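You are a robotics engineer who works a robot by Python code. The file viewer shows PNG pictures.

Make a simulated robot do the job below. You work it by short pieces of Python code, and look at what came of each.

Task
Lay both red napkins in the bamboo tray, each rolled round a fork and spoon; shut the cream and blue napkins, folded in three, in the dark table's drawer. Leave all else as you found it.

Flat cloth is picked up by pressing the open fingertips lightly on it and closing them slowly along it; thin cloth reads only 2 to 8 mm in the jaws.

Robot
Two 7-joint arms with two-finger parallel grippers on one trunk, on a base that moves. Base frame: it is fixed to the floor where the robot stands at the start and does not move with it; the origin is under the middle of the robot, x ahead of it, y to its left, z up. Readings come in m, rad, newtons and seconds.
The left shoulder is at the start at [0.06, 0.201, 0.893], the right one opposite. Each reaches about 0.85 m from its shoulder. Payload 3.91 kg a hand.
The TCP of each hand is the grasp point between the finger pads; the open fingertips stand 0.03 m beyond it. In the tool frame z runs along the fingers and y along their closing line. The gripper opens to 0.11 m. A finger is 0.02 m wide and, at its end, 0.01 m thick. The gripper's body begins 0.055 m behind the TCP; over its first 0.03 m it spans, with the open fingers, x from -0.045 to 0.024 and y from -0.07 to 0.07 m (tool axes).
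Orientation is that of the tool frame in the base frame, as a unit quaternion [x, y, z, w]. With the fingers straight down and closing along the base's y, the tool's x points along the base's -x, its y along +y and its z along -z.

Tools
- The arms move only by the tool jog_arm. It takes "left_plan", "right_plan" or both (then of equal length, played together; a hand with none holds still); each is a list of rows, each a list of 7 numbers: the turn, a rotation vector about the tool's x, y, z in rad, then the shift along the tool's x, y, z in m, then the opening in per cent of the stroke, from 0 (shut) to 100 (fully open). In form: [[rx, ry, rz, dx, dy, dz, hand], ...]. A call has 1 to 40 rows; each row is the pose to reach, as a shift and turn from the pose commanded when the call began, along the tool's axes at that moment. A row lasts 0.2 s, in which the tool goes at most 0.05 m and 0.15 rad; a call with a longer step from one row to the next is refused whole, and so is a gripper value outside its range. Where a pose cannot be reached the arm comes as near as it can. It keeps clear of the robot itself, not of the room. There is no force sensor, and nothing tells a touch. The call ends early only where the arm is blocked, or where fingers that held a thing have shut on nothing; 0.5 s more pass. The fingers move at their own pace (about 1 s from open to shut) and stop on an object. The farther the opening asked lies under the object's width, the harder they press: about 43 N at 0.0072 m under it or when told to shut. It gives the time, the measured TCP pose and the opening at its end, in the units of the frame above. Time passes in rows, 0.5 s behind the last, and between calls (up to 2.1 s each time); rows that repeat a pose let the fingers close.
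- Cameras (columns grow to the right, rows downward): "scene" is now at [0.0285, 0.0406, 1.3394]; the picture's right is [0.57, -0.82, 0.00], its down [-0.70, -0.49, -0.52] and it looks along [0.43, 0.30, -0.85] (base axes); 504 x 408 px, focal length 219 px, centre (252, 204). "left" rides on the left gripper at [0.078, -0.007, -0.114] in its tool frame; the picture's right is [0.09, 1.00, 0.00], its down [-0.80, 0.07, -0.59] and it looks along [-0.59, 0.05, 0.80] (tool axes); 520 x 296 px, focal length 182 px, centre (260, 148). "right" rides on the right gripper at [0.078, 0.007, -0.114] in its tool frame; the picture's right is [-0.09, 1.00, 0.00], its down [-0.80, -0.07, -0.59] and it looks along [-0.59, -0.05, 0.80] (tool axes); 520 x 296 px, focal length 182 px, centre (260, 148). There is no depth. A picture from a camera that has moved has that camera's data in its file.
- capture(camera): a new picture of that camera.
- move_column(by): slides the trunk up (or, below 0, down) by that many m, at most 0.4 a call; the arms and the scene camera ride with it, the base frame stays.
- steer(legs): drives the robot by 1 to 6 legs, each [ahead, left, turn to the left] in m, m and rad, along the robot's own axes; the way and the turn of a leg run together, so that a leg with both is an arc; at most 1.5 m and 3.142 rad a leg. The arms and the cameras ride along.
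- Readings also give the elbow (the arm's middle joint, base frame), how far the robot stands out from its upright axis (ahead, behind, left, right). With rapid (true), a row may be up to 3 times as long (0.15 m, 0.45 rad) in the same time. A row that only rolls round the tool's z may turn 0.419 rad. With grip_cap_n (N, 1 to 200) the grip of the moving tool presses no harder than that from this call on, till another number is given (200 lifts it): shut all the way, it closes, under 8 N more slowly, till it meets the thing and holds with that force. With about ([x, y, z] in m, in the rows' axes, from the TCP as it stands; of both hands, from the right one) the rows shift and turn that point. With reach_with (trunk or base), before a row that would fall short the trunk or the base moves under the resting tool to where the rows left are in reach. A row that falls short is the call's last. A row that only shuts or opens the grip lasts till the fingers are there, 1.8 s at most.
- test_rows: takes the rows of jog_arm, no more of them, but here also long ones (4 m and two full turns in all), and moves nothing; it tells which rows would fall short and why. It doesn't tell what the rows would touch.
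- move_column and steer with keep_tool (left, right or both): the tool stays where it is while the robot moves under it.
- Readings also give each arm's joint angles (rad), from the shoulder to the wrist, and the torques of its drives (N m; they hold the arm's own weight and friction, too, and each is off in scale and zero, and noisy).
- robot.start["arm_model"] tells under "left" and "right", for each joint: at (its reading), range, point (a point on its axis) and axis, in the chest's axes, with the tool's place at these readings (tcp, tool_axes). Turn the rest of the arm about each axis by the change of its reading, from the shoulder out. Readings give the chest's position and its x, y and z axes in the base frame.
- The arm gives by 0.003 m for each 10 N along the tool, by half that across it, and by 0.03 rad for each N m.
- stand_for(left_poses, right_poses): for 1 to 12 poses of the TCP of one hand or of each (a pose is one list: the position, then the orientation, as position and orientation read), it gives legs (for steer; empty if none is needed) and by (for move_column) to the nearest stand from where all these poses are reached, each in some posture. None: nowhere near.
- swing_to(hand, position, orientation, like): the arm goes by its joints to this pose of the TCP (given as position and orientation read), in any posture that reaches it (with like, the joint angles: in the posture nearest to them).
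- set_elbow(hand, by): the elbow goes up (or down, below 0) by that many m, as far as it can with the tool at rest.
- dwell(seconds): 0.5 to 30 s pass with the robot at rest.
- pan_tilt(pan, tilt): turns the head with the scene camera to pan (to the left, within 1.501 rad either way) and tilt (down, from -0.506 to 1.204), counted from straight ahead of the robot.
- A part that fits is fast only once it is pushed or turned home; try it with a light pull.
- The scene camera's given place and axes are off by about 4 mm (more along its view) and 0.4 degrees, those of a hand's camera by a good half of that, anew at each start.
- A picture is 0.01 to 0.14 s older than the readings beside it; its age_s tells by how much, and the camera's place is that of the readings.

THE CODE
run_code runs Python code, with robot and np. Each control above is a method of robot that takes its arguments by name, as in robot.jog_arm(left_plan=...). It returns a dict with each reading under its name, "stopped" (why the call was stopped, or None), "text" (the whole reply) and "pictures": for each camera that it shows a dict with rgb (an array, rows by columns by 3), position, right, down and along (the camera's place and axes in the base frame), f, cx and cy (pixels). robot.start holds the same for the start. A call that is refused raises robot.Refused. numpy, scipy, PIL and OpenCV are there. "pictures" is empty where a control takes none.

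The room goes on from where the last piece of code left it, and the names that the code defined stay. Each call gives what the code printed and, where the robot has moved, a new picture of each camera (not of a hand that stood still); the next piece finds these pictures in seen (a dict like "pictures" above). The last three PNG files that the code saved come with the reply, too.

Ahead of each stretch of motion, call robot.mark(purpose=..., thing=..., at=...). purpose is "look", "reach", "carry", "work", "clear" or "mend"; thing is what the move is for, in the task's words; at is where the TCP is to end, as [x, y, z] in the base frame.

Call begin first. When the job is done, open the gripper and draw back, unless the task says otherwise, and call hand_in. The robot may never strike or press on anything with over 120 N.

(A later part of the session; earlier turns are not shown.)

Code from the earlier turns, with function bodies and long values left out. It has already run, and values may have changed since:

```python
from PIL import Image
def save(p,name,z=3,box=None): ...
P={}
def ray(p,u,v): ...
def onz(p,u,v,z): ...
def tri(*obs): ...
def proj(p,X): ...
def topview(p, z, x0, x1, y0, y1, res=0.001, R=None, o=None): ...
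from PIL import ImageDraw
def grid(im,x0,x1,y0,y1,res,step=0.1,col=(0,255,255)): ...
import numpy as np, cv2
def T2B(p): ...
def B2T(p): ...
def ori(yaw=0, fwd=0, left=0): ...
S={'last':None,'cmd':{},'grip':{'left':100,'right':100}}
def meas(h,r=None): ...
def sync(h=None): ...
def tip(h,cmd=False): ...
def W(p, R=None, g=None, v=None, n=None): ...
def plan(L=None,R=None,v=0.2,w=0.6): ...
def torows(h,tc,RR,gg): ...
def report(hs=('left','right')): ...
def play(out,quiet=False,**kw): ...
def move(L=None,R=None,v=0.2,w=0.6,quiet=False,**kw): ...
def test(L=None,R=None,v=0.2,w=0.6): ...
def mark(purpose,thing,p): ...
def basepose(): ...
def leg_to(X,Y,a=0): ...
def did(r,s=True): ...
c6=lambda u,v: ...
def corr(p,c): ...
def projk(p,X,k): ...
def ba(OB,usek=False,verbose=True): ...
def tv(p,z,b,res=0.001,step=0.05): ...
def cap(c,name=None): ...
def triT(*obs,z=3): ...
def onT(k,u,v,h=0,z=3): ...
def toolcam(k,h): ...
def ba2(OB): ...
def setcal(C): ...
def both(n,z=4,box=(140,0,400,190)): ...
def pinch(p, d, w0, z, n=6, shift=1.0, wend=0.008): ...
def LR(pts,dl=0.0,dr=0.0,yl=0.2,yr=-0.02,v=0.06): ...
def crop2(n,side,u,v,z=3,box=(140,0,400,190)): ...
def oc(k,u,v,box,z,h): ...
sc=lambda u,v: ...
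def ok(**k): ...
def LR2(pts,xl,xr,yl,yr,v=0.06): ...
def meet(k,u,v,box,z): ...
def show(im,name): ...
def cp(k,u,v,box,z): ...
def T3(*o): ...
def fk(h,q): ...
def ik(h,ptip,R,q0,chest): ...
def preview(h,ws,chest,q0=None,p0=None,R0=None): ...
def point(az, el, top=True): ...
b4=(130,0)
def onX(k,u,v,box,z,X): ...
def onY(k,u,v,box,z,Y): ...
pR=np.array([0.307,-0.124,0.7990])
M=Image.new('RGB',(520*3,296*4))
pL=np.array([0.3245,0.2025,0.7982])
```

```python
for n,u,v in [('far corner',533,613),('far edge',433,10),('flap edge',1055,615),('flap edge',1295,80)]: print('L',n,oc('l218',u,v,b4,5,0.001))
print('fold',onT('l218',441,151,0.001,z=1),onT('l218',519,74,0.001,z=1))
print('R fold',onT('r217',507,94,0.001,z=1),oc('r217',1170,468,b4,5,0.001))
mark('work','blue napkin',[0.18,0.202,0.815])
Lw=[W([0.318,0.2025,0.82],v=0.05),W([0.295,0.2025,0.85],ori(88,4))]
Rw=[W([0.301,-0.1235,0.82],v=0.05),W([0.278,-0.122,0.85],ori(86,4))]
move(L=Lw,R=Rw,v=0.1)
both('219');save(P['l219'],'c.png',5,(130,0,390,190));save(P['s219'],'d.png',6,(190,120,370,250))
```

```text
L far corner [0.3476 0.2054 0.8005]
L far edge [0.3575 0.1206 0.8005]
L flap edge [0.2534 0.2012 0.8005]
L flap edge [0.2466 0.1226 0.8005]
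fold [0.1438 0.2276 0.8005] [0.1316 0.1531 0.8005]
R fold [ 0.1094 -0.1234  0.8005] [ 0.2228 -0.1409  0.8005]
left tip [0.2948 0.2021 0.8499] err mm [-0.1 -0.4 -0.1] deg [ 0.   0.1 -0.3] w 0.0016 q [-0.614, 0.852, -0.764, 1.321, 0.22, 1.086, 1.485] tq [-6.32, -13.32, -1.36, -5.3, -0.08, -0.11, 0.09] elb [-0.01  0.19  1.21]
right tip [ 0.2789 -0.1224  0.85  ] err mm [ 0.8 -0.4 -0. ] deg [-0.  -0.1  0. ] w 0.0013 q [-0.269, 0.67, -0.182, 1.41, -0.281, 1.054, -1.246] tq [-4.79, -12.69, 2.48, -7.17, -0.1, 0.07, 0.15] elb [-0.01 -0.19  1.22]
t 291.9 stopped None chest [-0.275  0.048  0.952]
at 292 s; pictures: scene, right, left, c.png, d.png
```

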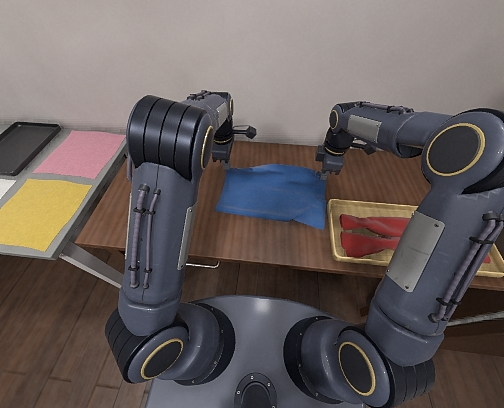

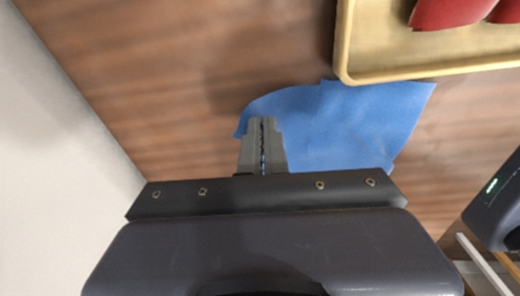

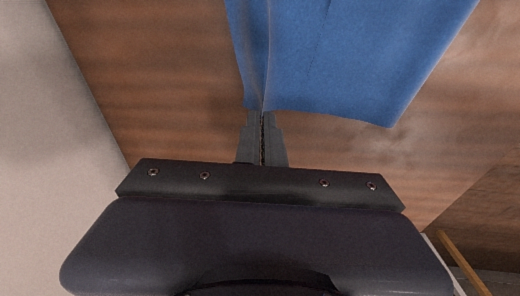

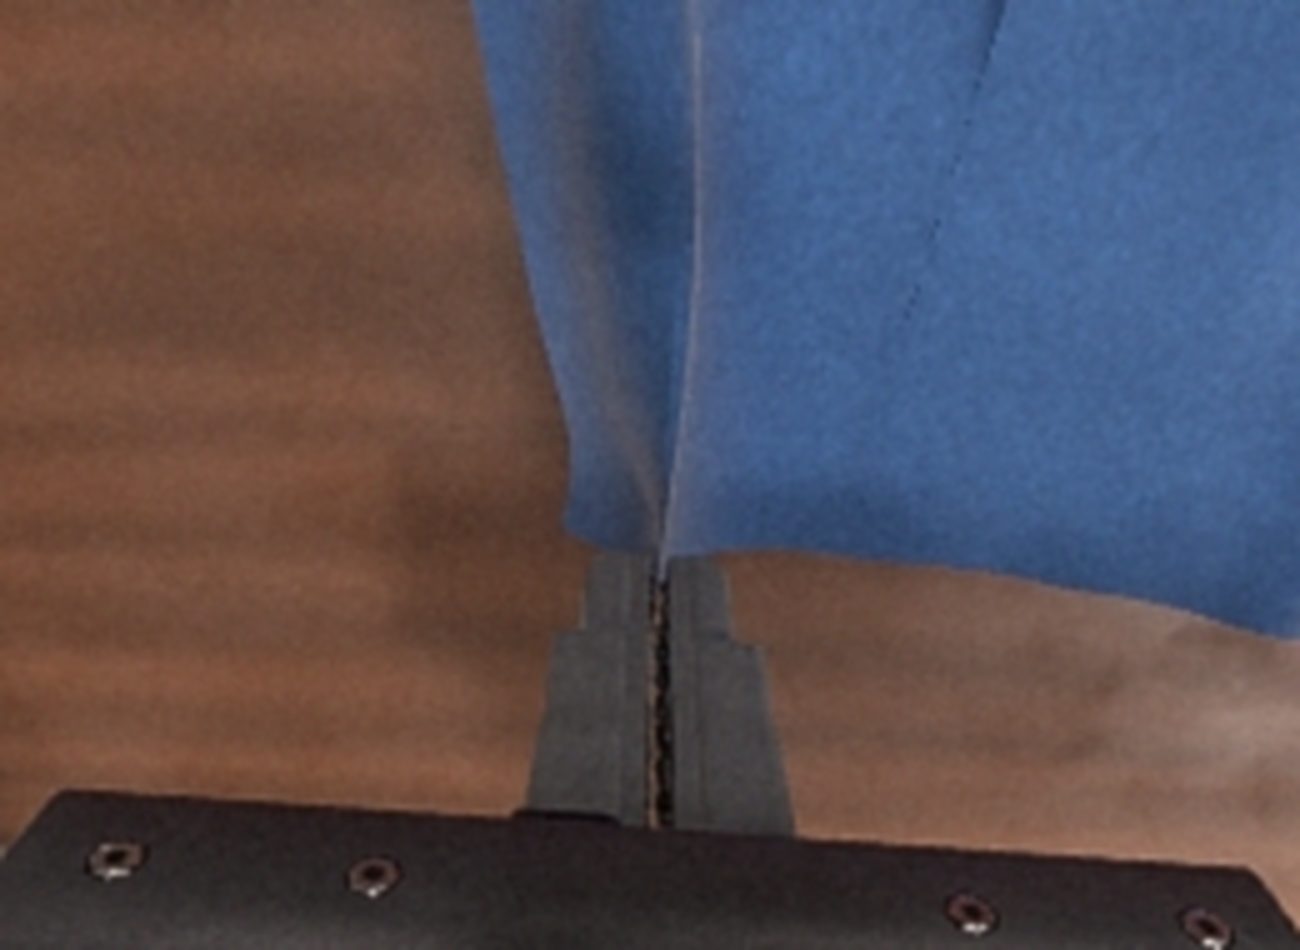

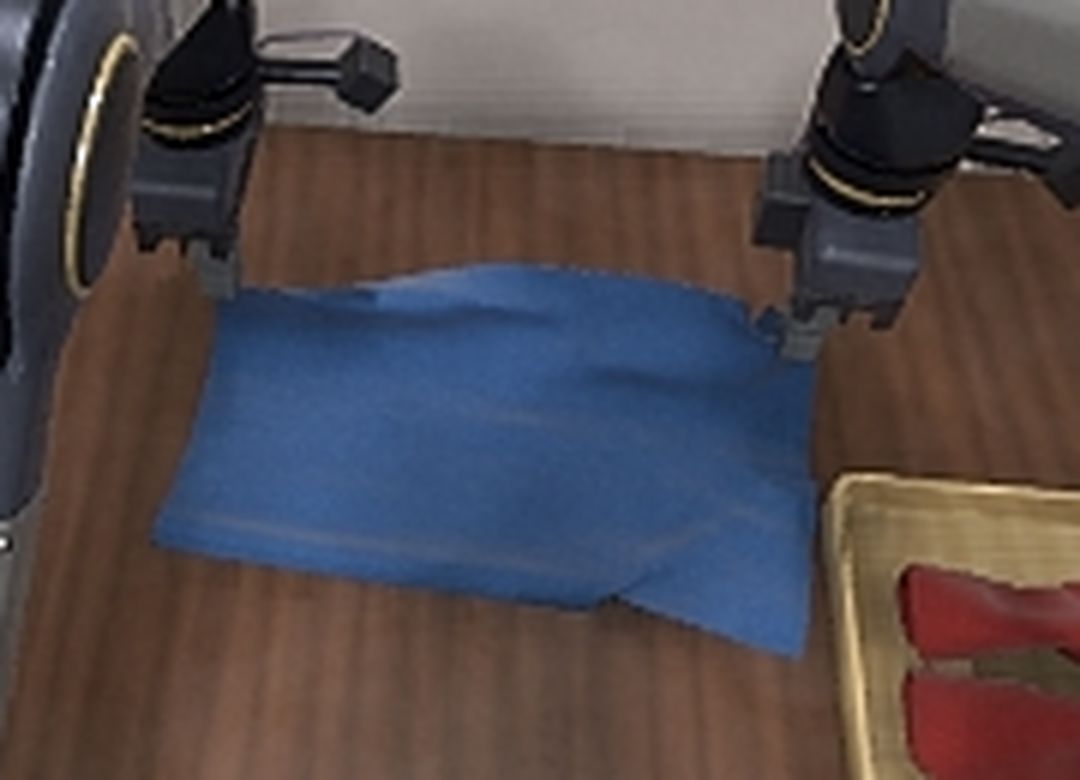

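```python
print('L fold',onT('l219',392,127,0.003,z=1),onT('l219',479,2,0.003,z=1),'flap',onT('l219',330,2,0.002,z=1))
print('R fold',onT('r219',436,83,0.002,z=1),onT('r219',393,160,0.003,z=1),'flap',onT('r219',321,80,0.002,z=1))
show(tv(P['s219'],0.803,(0.03,0.45,-0.2,0.3),0.0005),'d.png')
```

```text
L fold [0.1469 0.2226 0.8025] [0.1335 0.1104 0.8025] flap [0.2462 0.1152 0.8015]
R fold [ 0.1102 -0.1221  0.8015] [ 0.1252 -0.0254  0.8025] flap [ 0.219  -0.1402  0.8015]
at 292 s; pictures: d.png
```

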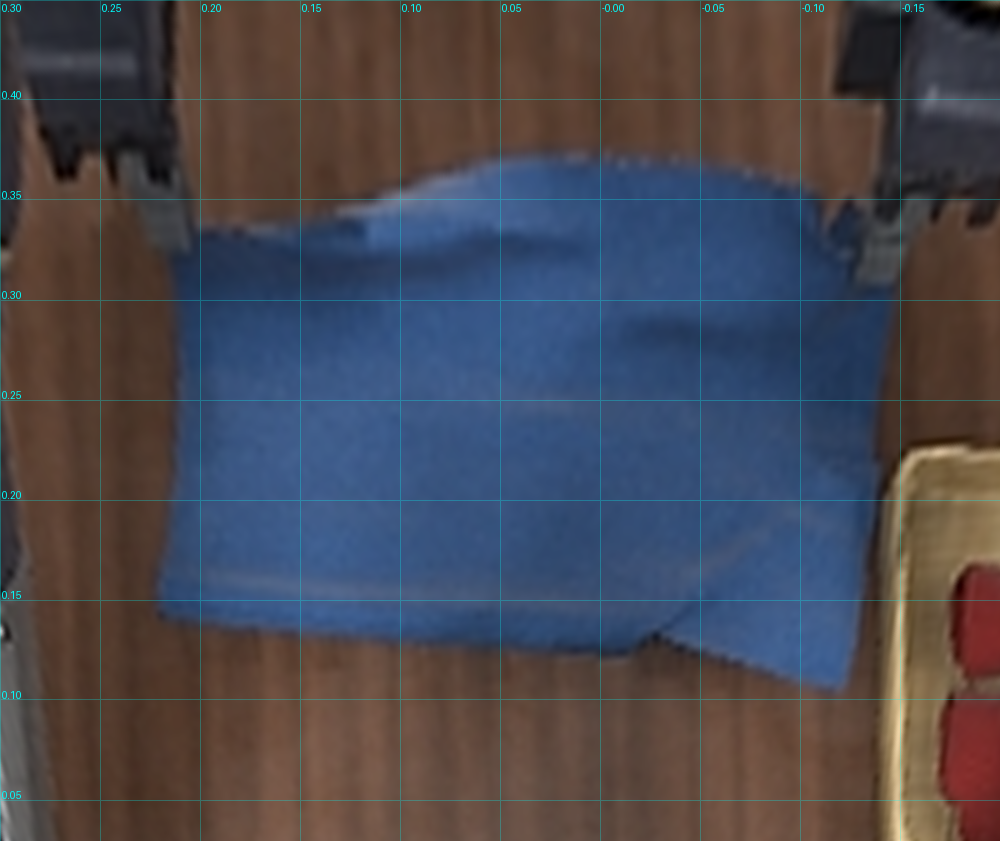

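```python
mark('work','blue napkin',[0.192,0.208,0.812])
Lw=[W([0.258,0.205,0.864],ori(87,12)),W([0.215,0.207,0.842],ori(86,22)),W([0.191,0.208,0.813],ori(85,28))]
Rw=[W([0.232,-0.1205,0.866],ori(86,12)),W([0.185,-0.118,0.843],ori(85,22)),W([0.159,-0.117,0.813],ori(85,28))]
if ok(L=Lw,R=Rw): move(L=Lw,R=Rw,v=0.11,w=0.5)
both('220');save(P['r220'],'b.png',3);save(P['l220'],'c.png',3);show(tv(P['s220'],0.805,(0.03,0.45,-0.2,0.3),0.0005),'d.png')
```

```text
5 rows: every row is in reach
left tip [0.1913 0.2083 0.813 ] err mm [0.4 0.3 0.1] deg [ 0.2  0.3 -0.1] w 0.0016 q [-0.939, 0.572, -0.89, 2.154, 0.113, 0.168, 1.517] tq [-3.35, -5.42, -0.25, -3.76, 0.01, -0.5, 0.02] elb [-0.11  0.21  1.27]
right tip [ 0.1598 -0.1168  0.8126] err mm [ 0.9  0.2 -0.4] deg [ 0.2  0.1 -0.1] w 0.0013 q [-0.763, 0.396, -0.637, 2.267, -0.993, 0.209, -0.407] tq [-2.49, -5.37, 1.55, -5.7, -0.16, -0.14, 0.11] elb [-0.12 -0.17  1.28]
t 294.3 stopped None chest [-0.276  0.048  0.952]
at 294 s; pictures: scene, right, left, b.png, c.png, d.png
```

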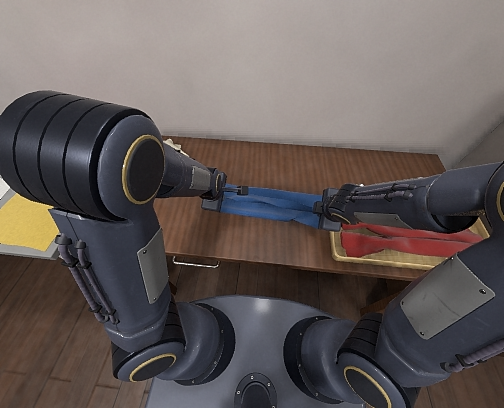

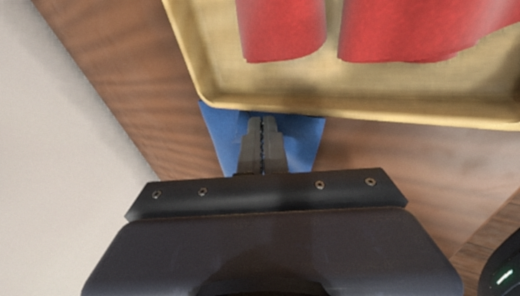

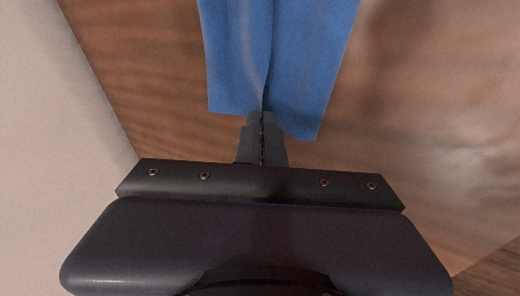

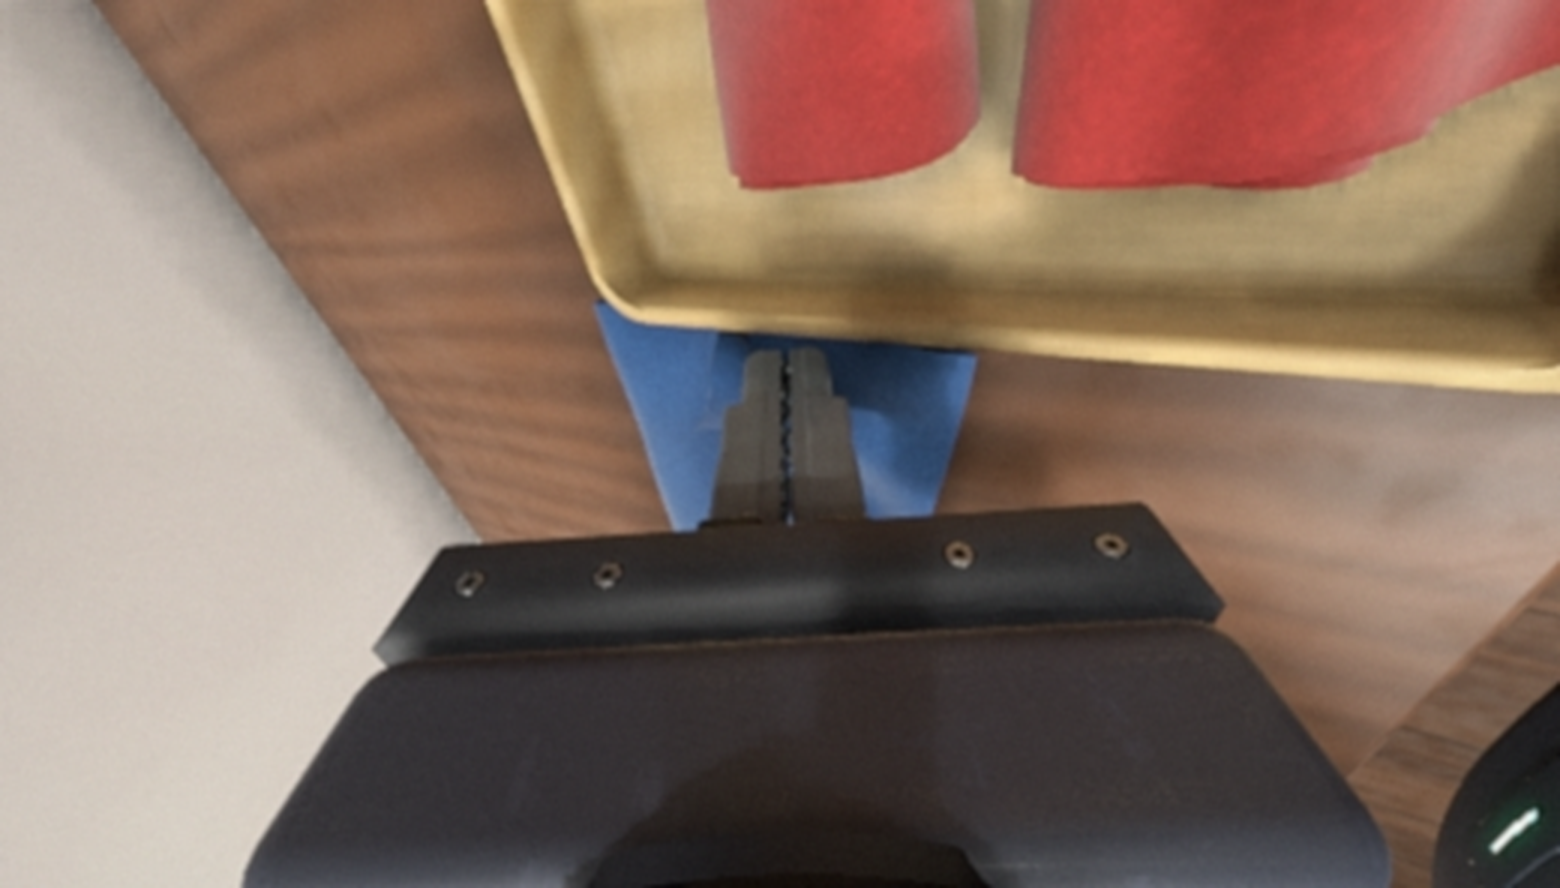

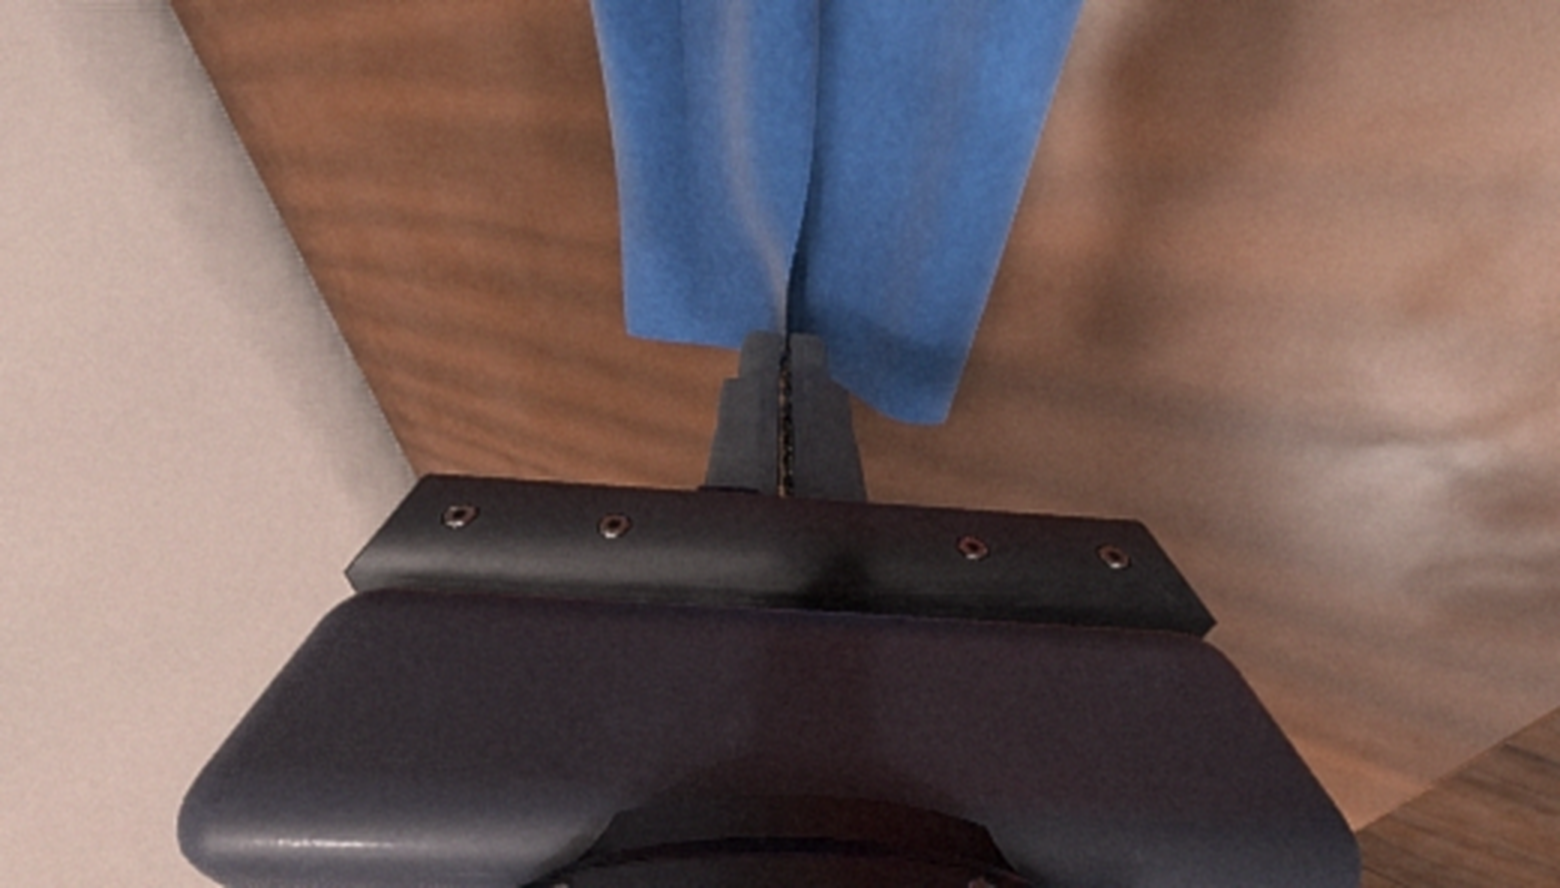

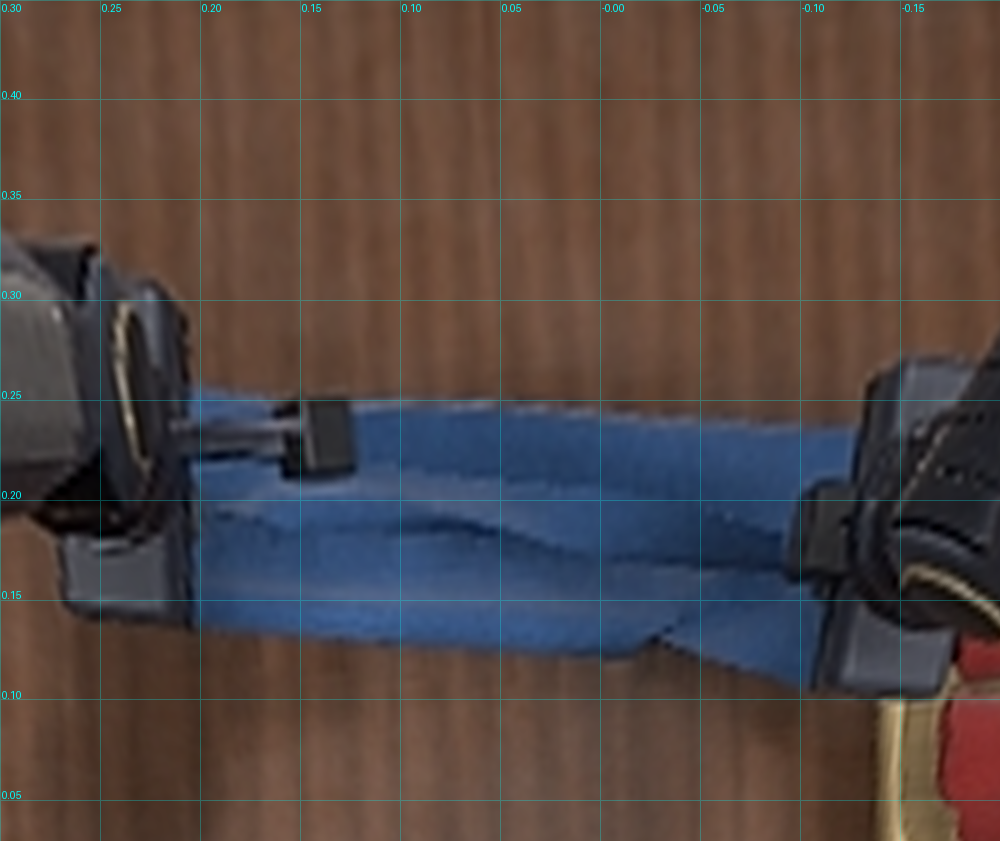

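```python
mark('clear','blue napkin',[0.12,0.21,0.90])
S['grip']['left']=S['grip']['right']=0.003/0.11*100
Lw=[W([0.188,0.208,0.813],g=0.014,n=2),W([0.155,0.208,0.826],ori(85,20),g=0.018),W([0.13,0.21,0.90],ori(87,0),g=0.03)]
Rw=[W([0.154,-0.117,0.813],g=0.014,n=2),W([0.12,-0.116,0.824],ori(85,20),g=0.018),W([0.11,-0.11,0.90],ori(87,0),g=0.03)]
if ok(L=Lw,R=Rw): move(L=Lw,R=Rw,v=0.10,w=0.5)
both('221');save(P['r221'],'b.png',3);save(P['l221'],'c.png',3);show(tv(P['s221'],0.805,(0.03,0.45,-0.2,0.3),0.0005),'d.png')
```

```text
7 rows: every row is in reach
left tip [0.1299 0.2094 0.9006] err mm [-0.2 -0.5  0.6] deg [-0.1 -0.2 -0.3] w 0.0297 q [-1.096, 0.468, -1.047, 1.843, 0.061, 1.082, 1.573] tq [-3.17, -3.59, -0.09, -4.8, 0.04, -0.21, 0.0] elb [-0.15  0.23  1.28]
right tip [ 0.1102 -0.1104  0.9   ] err mm [ 0.1 -0.4 -0. ] deg [ 0.1 -0.2  0.3] w 0.0302 q [-0.527, 0.243, -0.257, 1.913, -0.309, 1.107, -1.093] tq [-3.21, -5.68, 2.27, -6.43, -0.25, -0.04, 0.27] elb [-0.15 -0.23  1.27]
t 296.6 stopped None chest [-0.276  0.048  0.952]
at 297 s; pictures: scene, right, left, b.png, c.png, d.png
```

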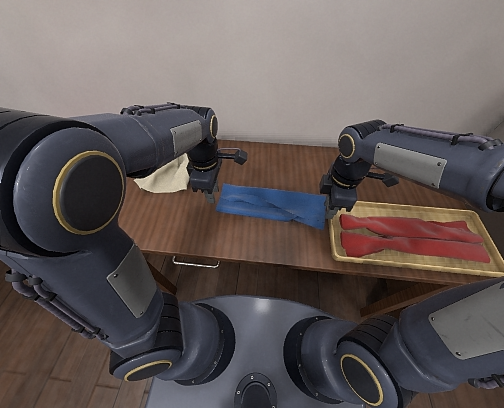

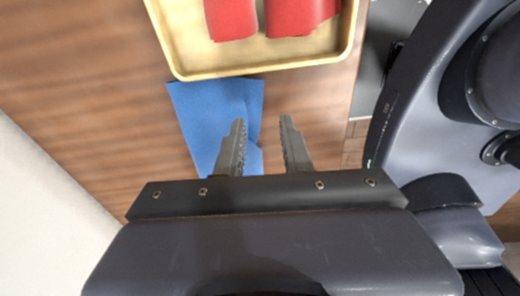

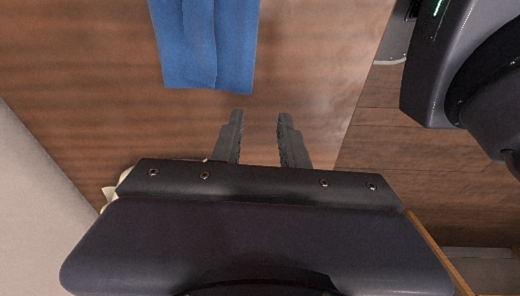

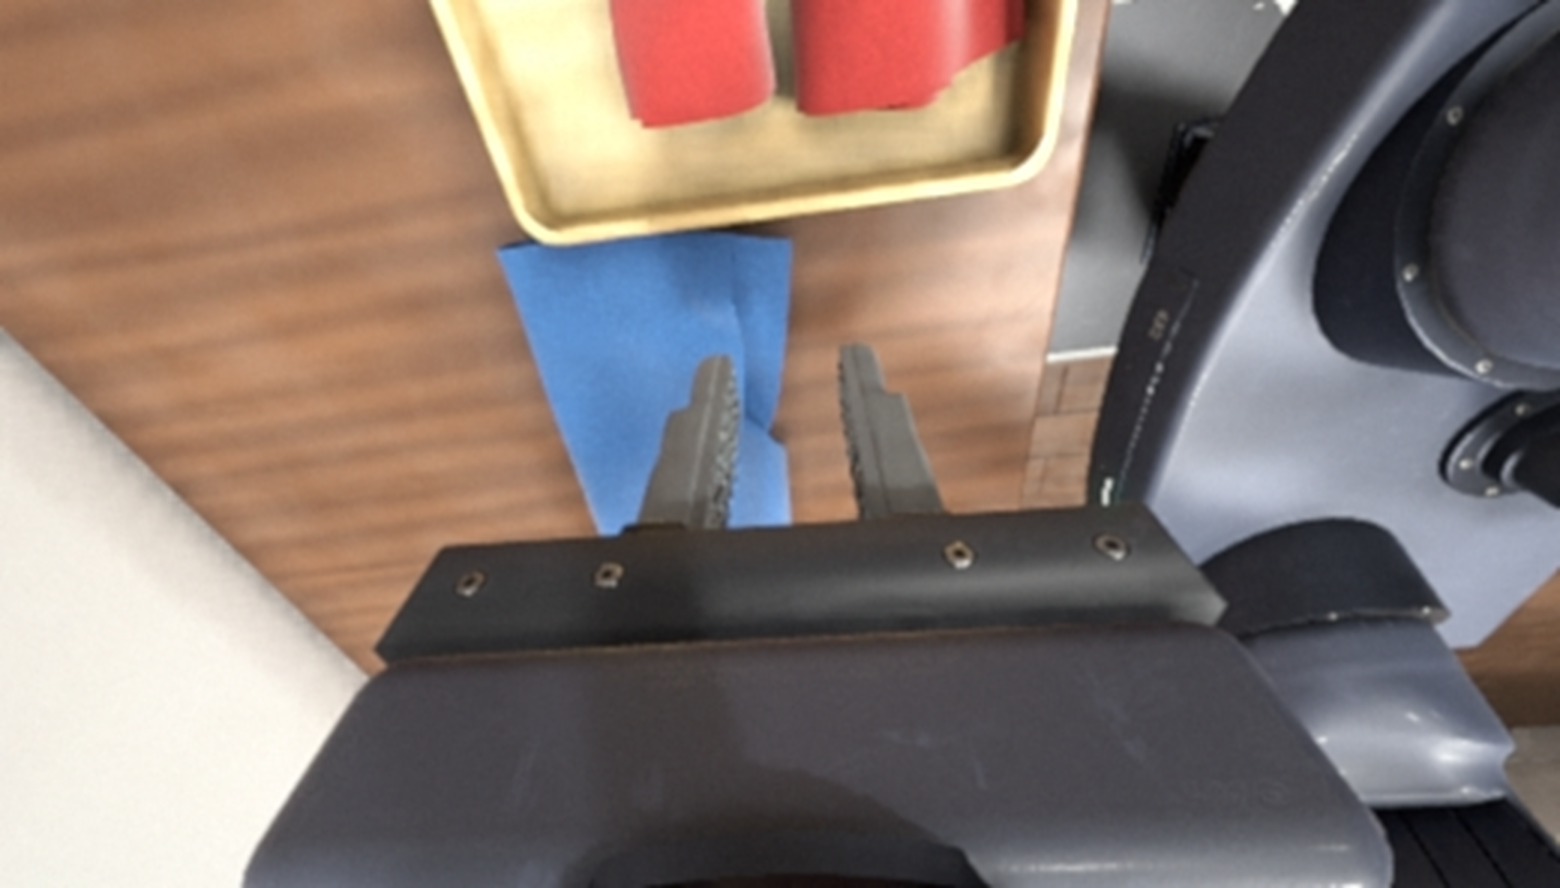

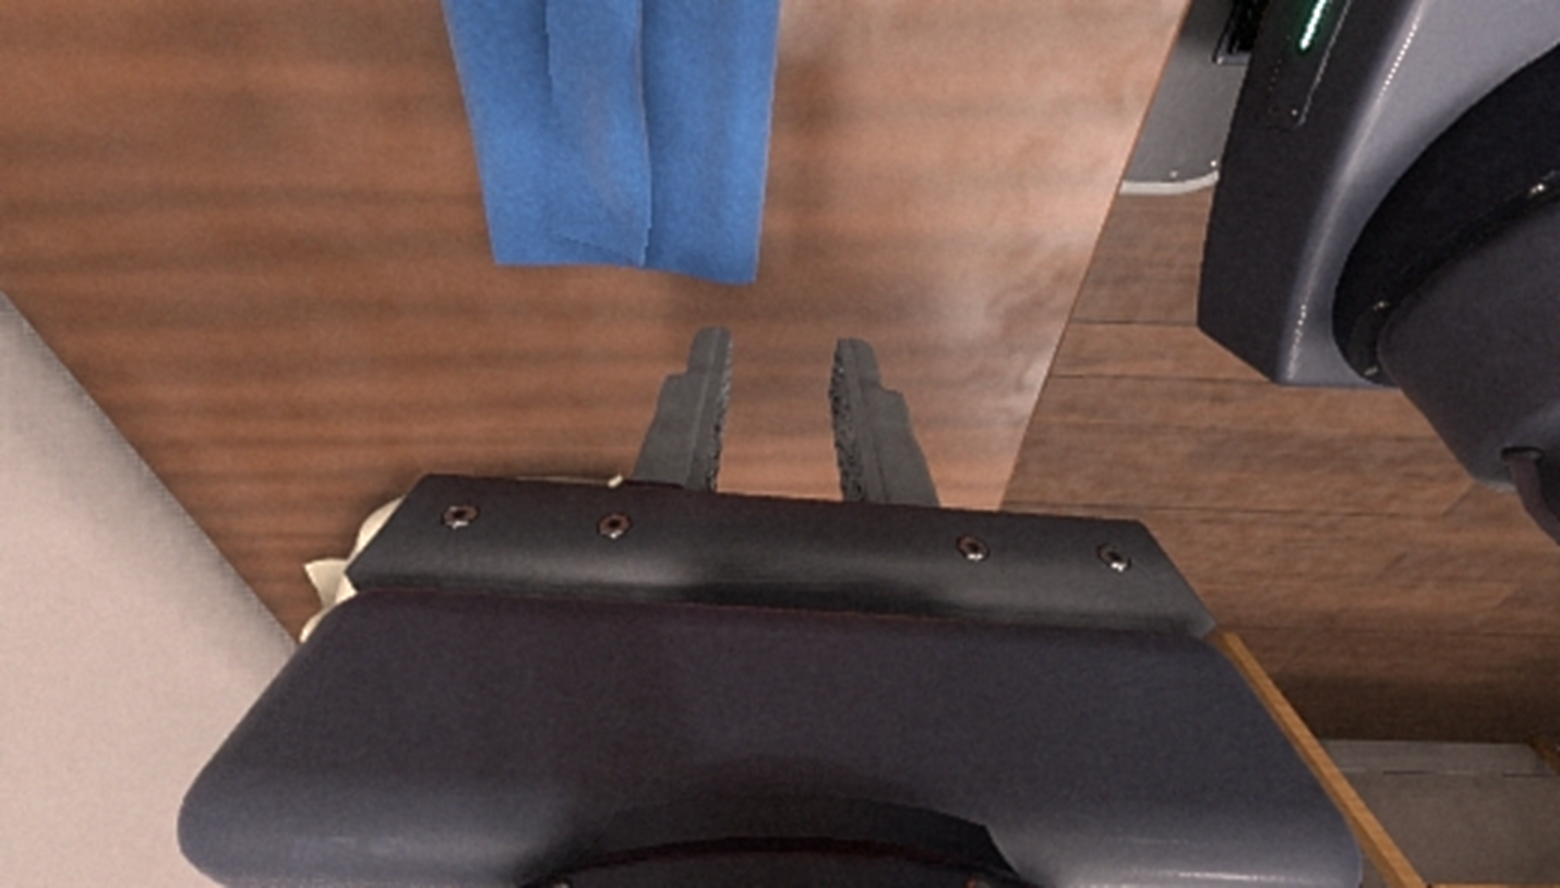

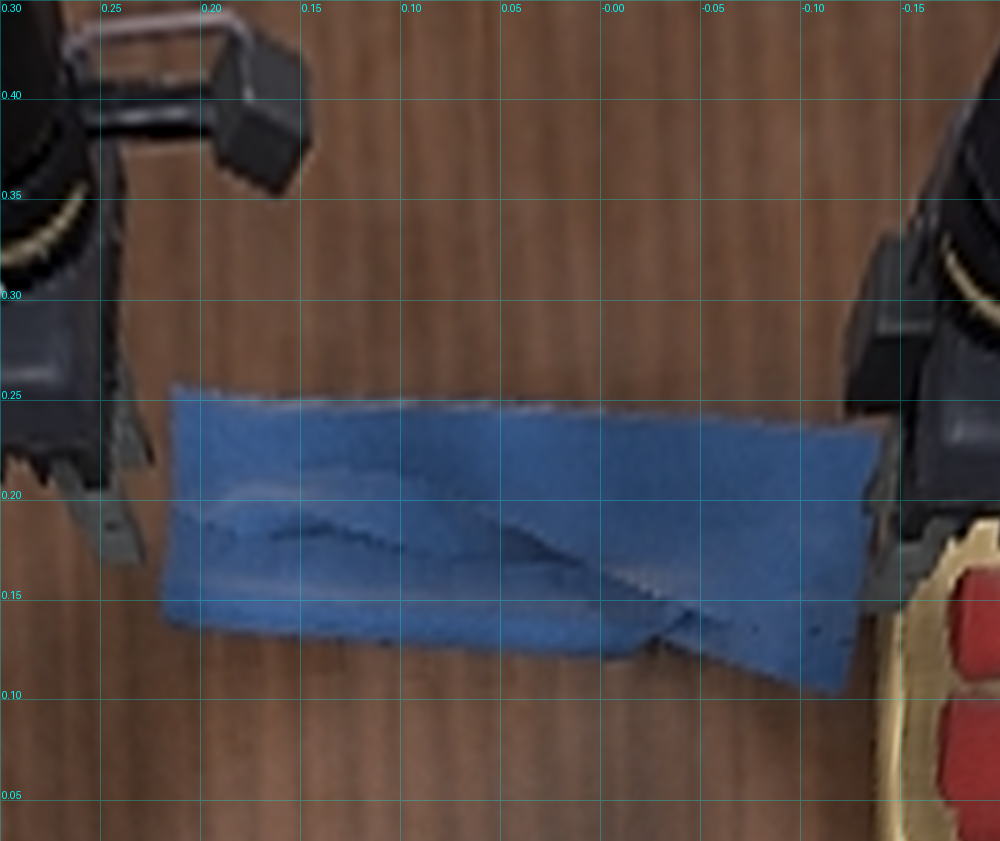

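```python
show(tv(P['l221'],0.807,(0.10,0.28,0.04,0.25),0.0002,0.01),'b.png')
show(tv(P['r221'],0.805,(0.08,0.26,-0.16,0.08),0.0002,0.01),'c.png')
save(P['s221'],'d.png',11,(210,175,335,235))
```

```text
at 297 s; pictures: b.png, c.png, d.png
```

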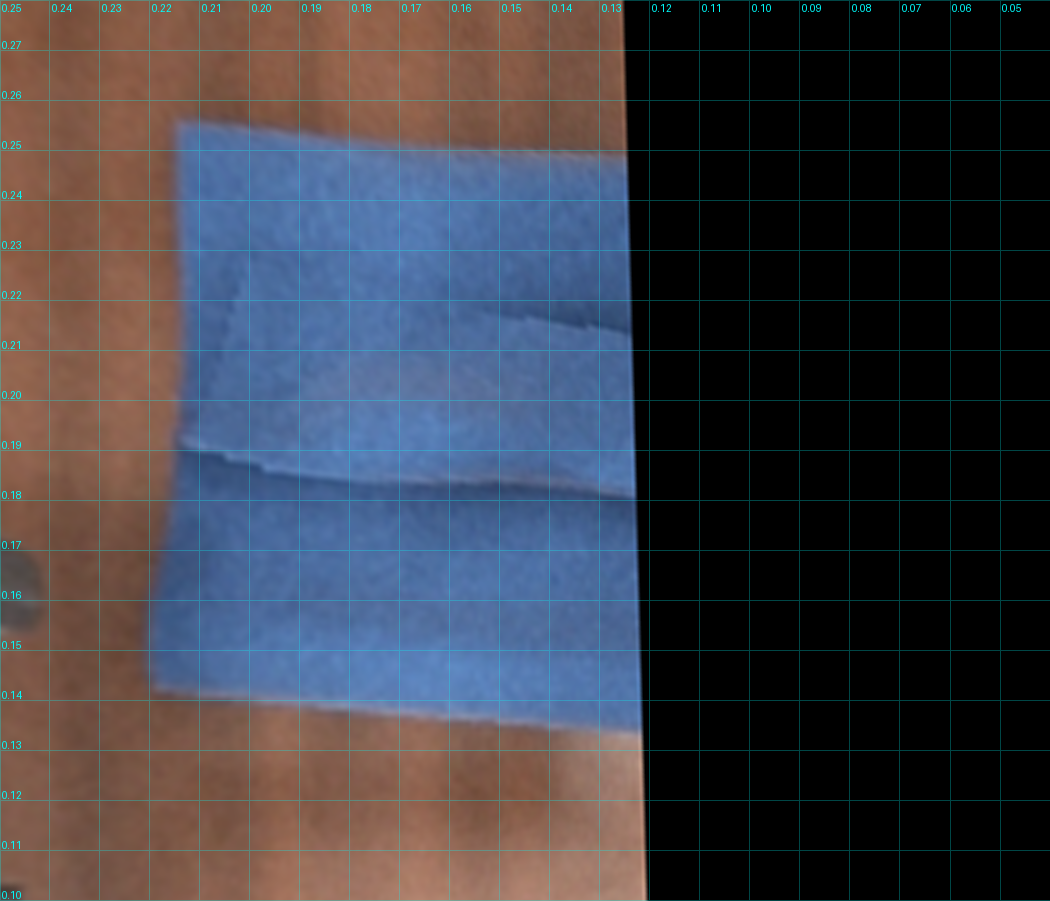

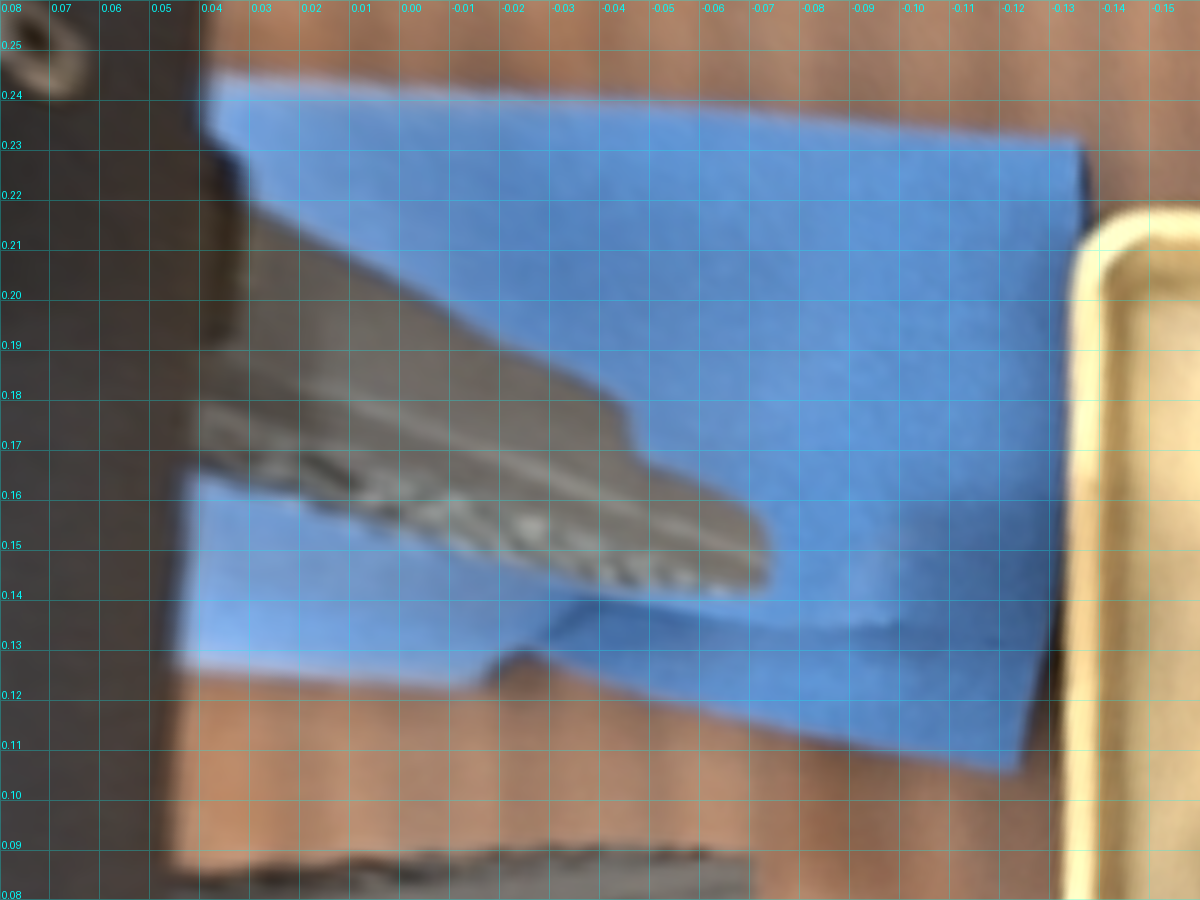

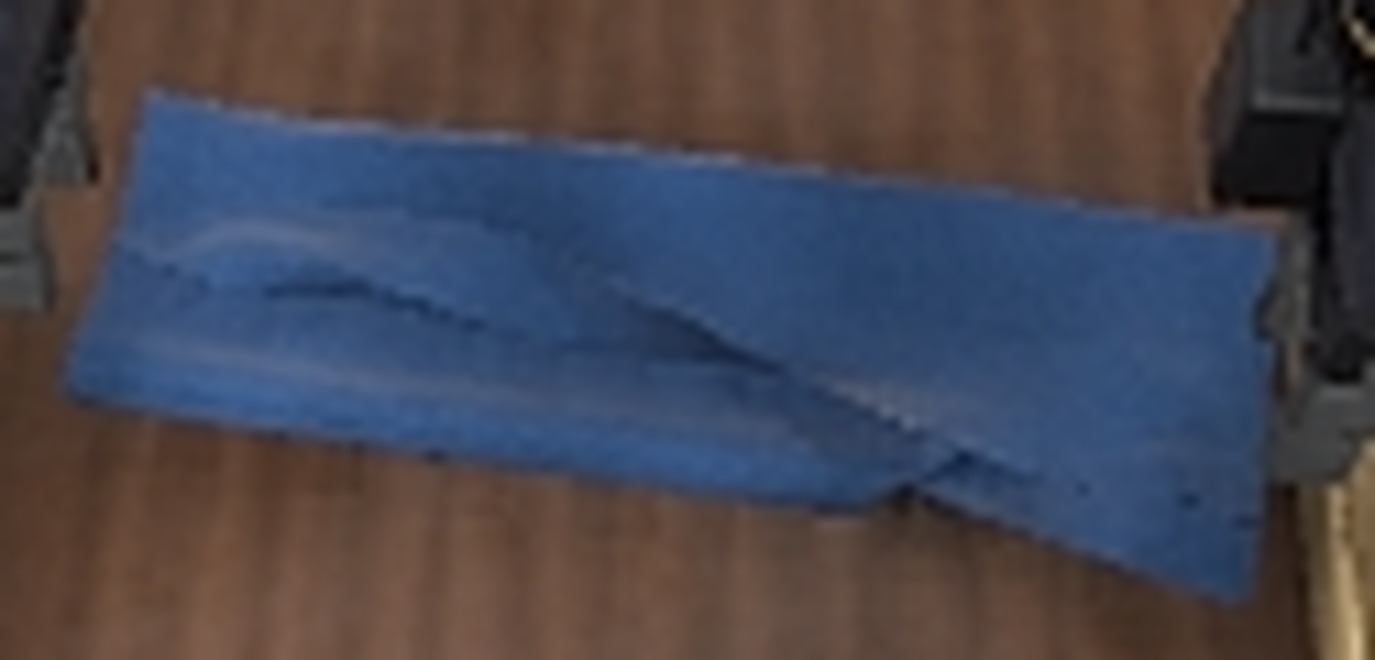

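```python
save(P['s213'],'b.png',14,(128,132,200,200));save(P['s200'],'c.png',14,(85,112,157,180))
show(tv(P['s213'],0.801,(0.18,0.54,0.28,0.62),0.0004,0.02),'d.png')
```

```text
at 297 s; pictures: b.png, c.png, d.png
```

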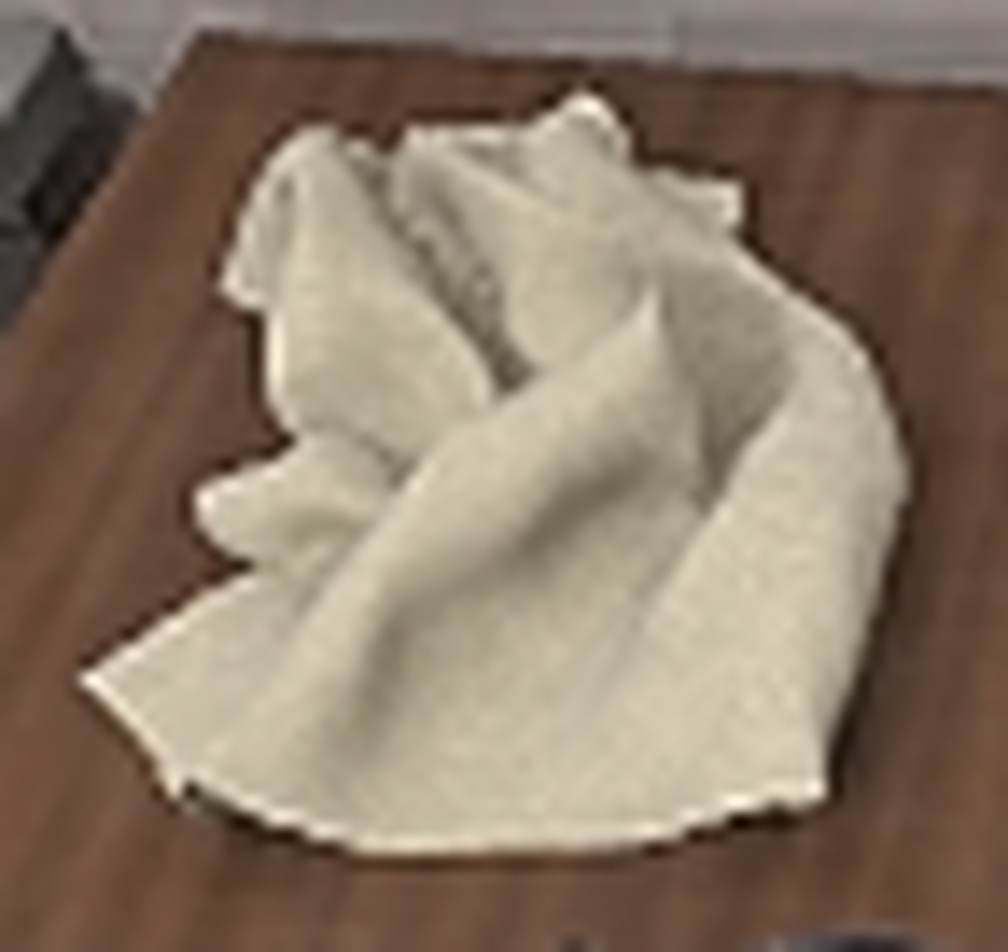

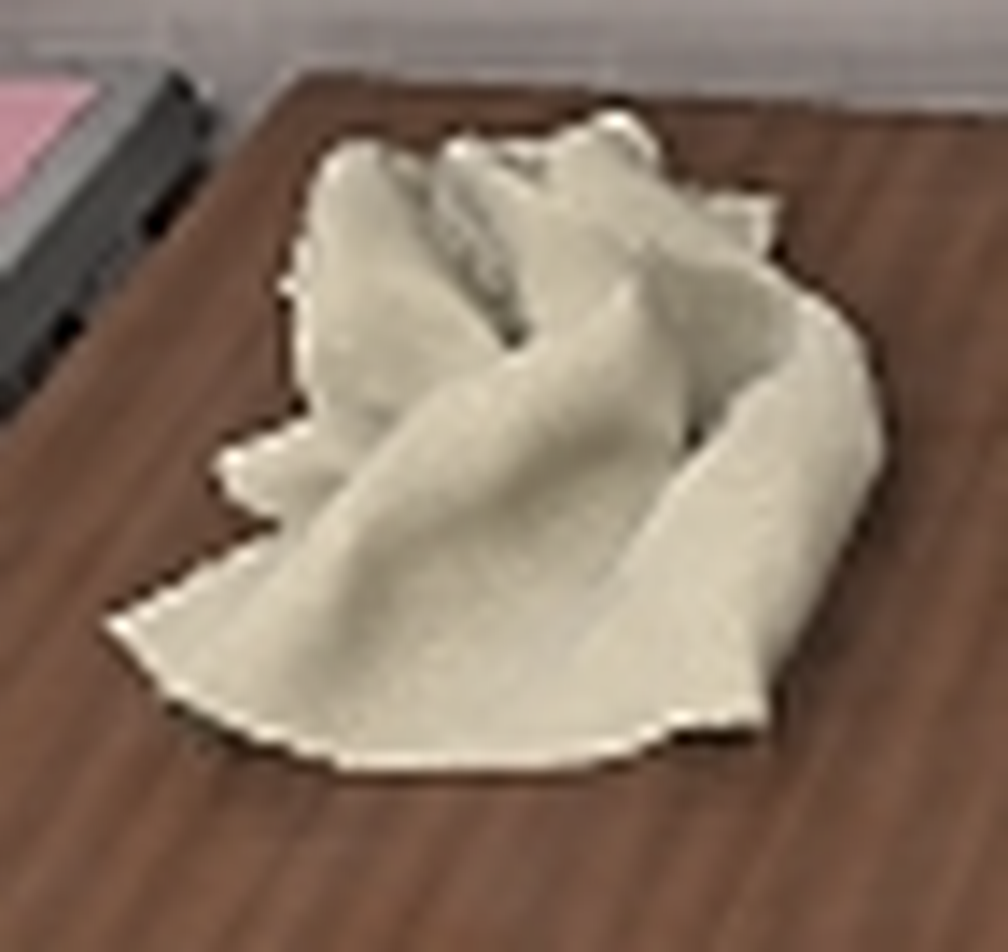

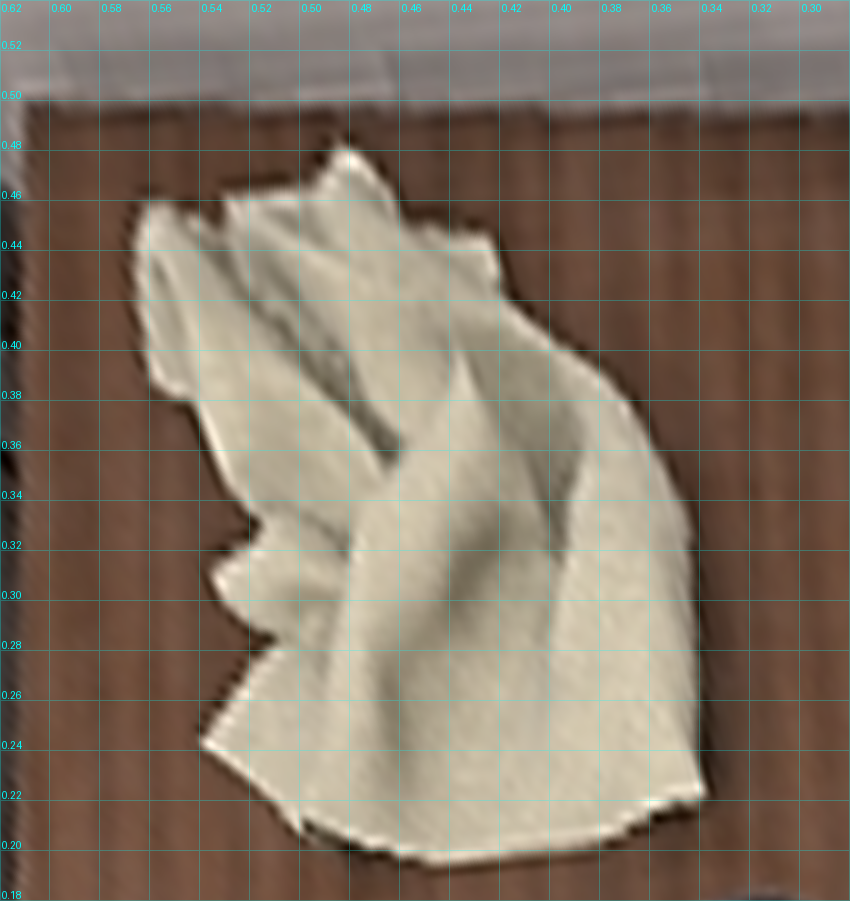

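```python
mark('mend','blue napkin',[0.178,0.215,0.811])
Lw=[W([0.19,0.30,0.915],ori(70,0)),W([0.245,0.34,0.90],ori(52,0),g=0.04)]
Rw=[W([0.185,-0.06,0.865],ori(105,0),g=0.0),W([0.192,-0.02,0.814],ori(115,0),g=0.0)]
if ok(L=Lw,R=Rw): move(L=Lw,R=Rw,v=0.15)
both('222');save(P['r222'],'b.png',5,(130,0,390,190));save(P['s222'],'d.png',11,(210,175,335,235))
```

```text
6 rows: every row is in reach
left tip [0.2452 0.3402 0.9   ] err mm [ 0.3  0.3 -0. ] deg [-0.   0.1 -0.2] w 0.0398 q [-0.447, 0.616, -0.792, 1.368, 0.091, 1.229, 0.648] tq [-5.23, -10.47, -0.28, -5.41, -0.13, -0.01, 0.03] elb [-0.04  0.27  1.24]
right tip [ 0.1929 -0.0196  0.8138] err mm [ 0.9  0.5 -0.2] deg [-0.2  0.1 -0.1] w 0.0 q [-0.476, 0.686, -0.15, 1.656, -0.291, 0.949, -1.463] tq [-4.29, -10.95, 2.63, -6.62, -0.03, 0.24, 0.17] elb [-0.03 -0.15  1.23]
t 298.4 stopped None chest [-0.275  0.049  0.953]
at 298 s; pictures: scene, right, left, b.png, d.png
```

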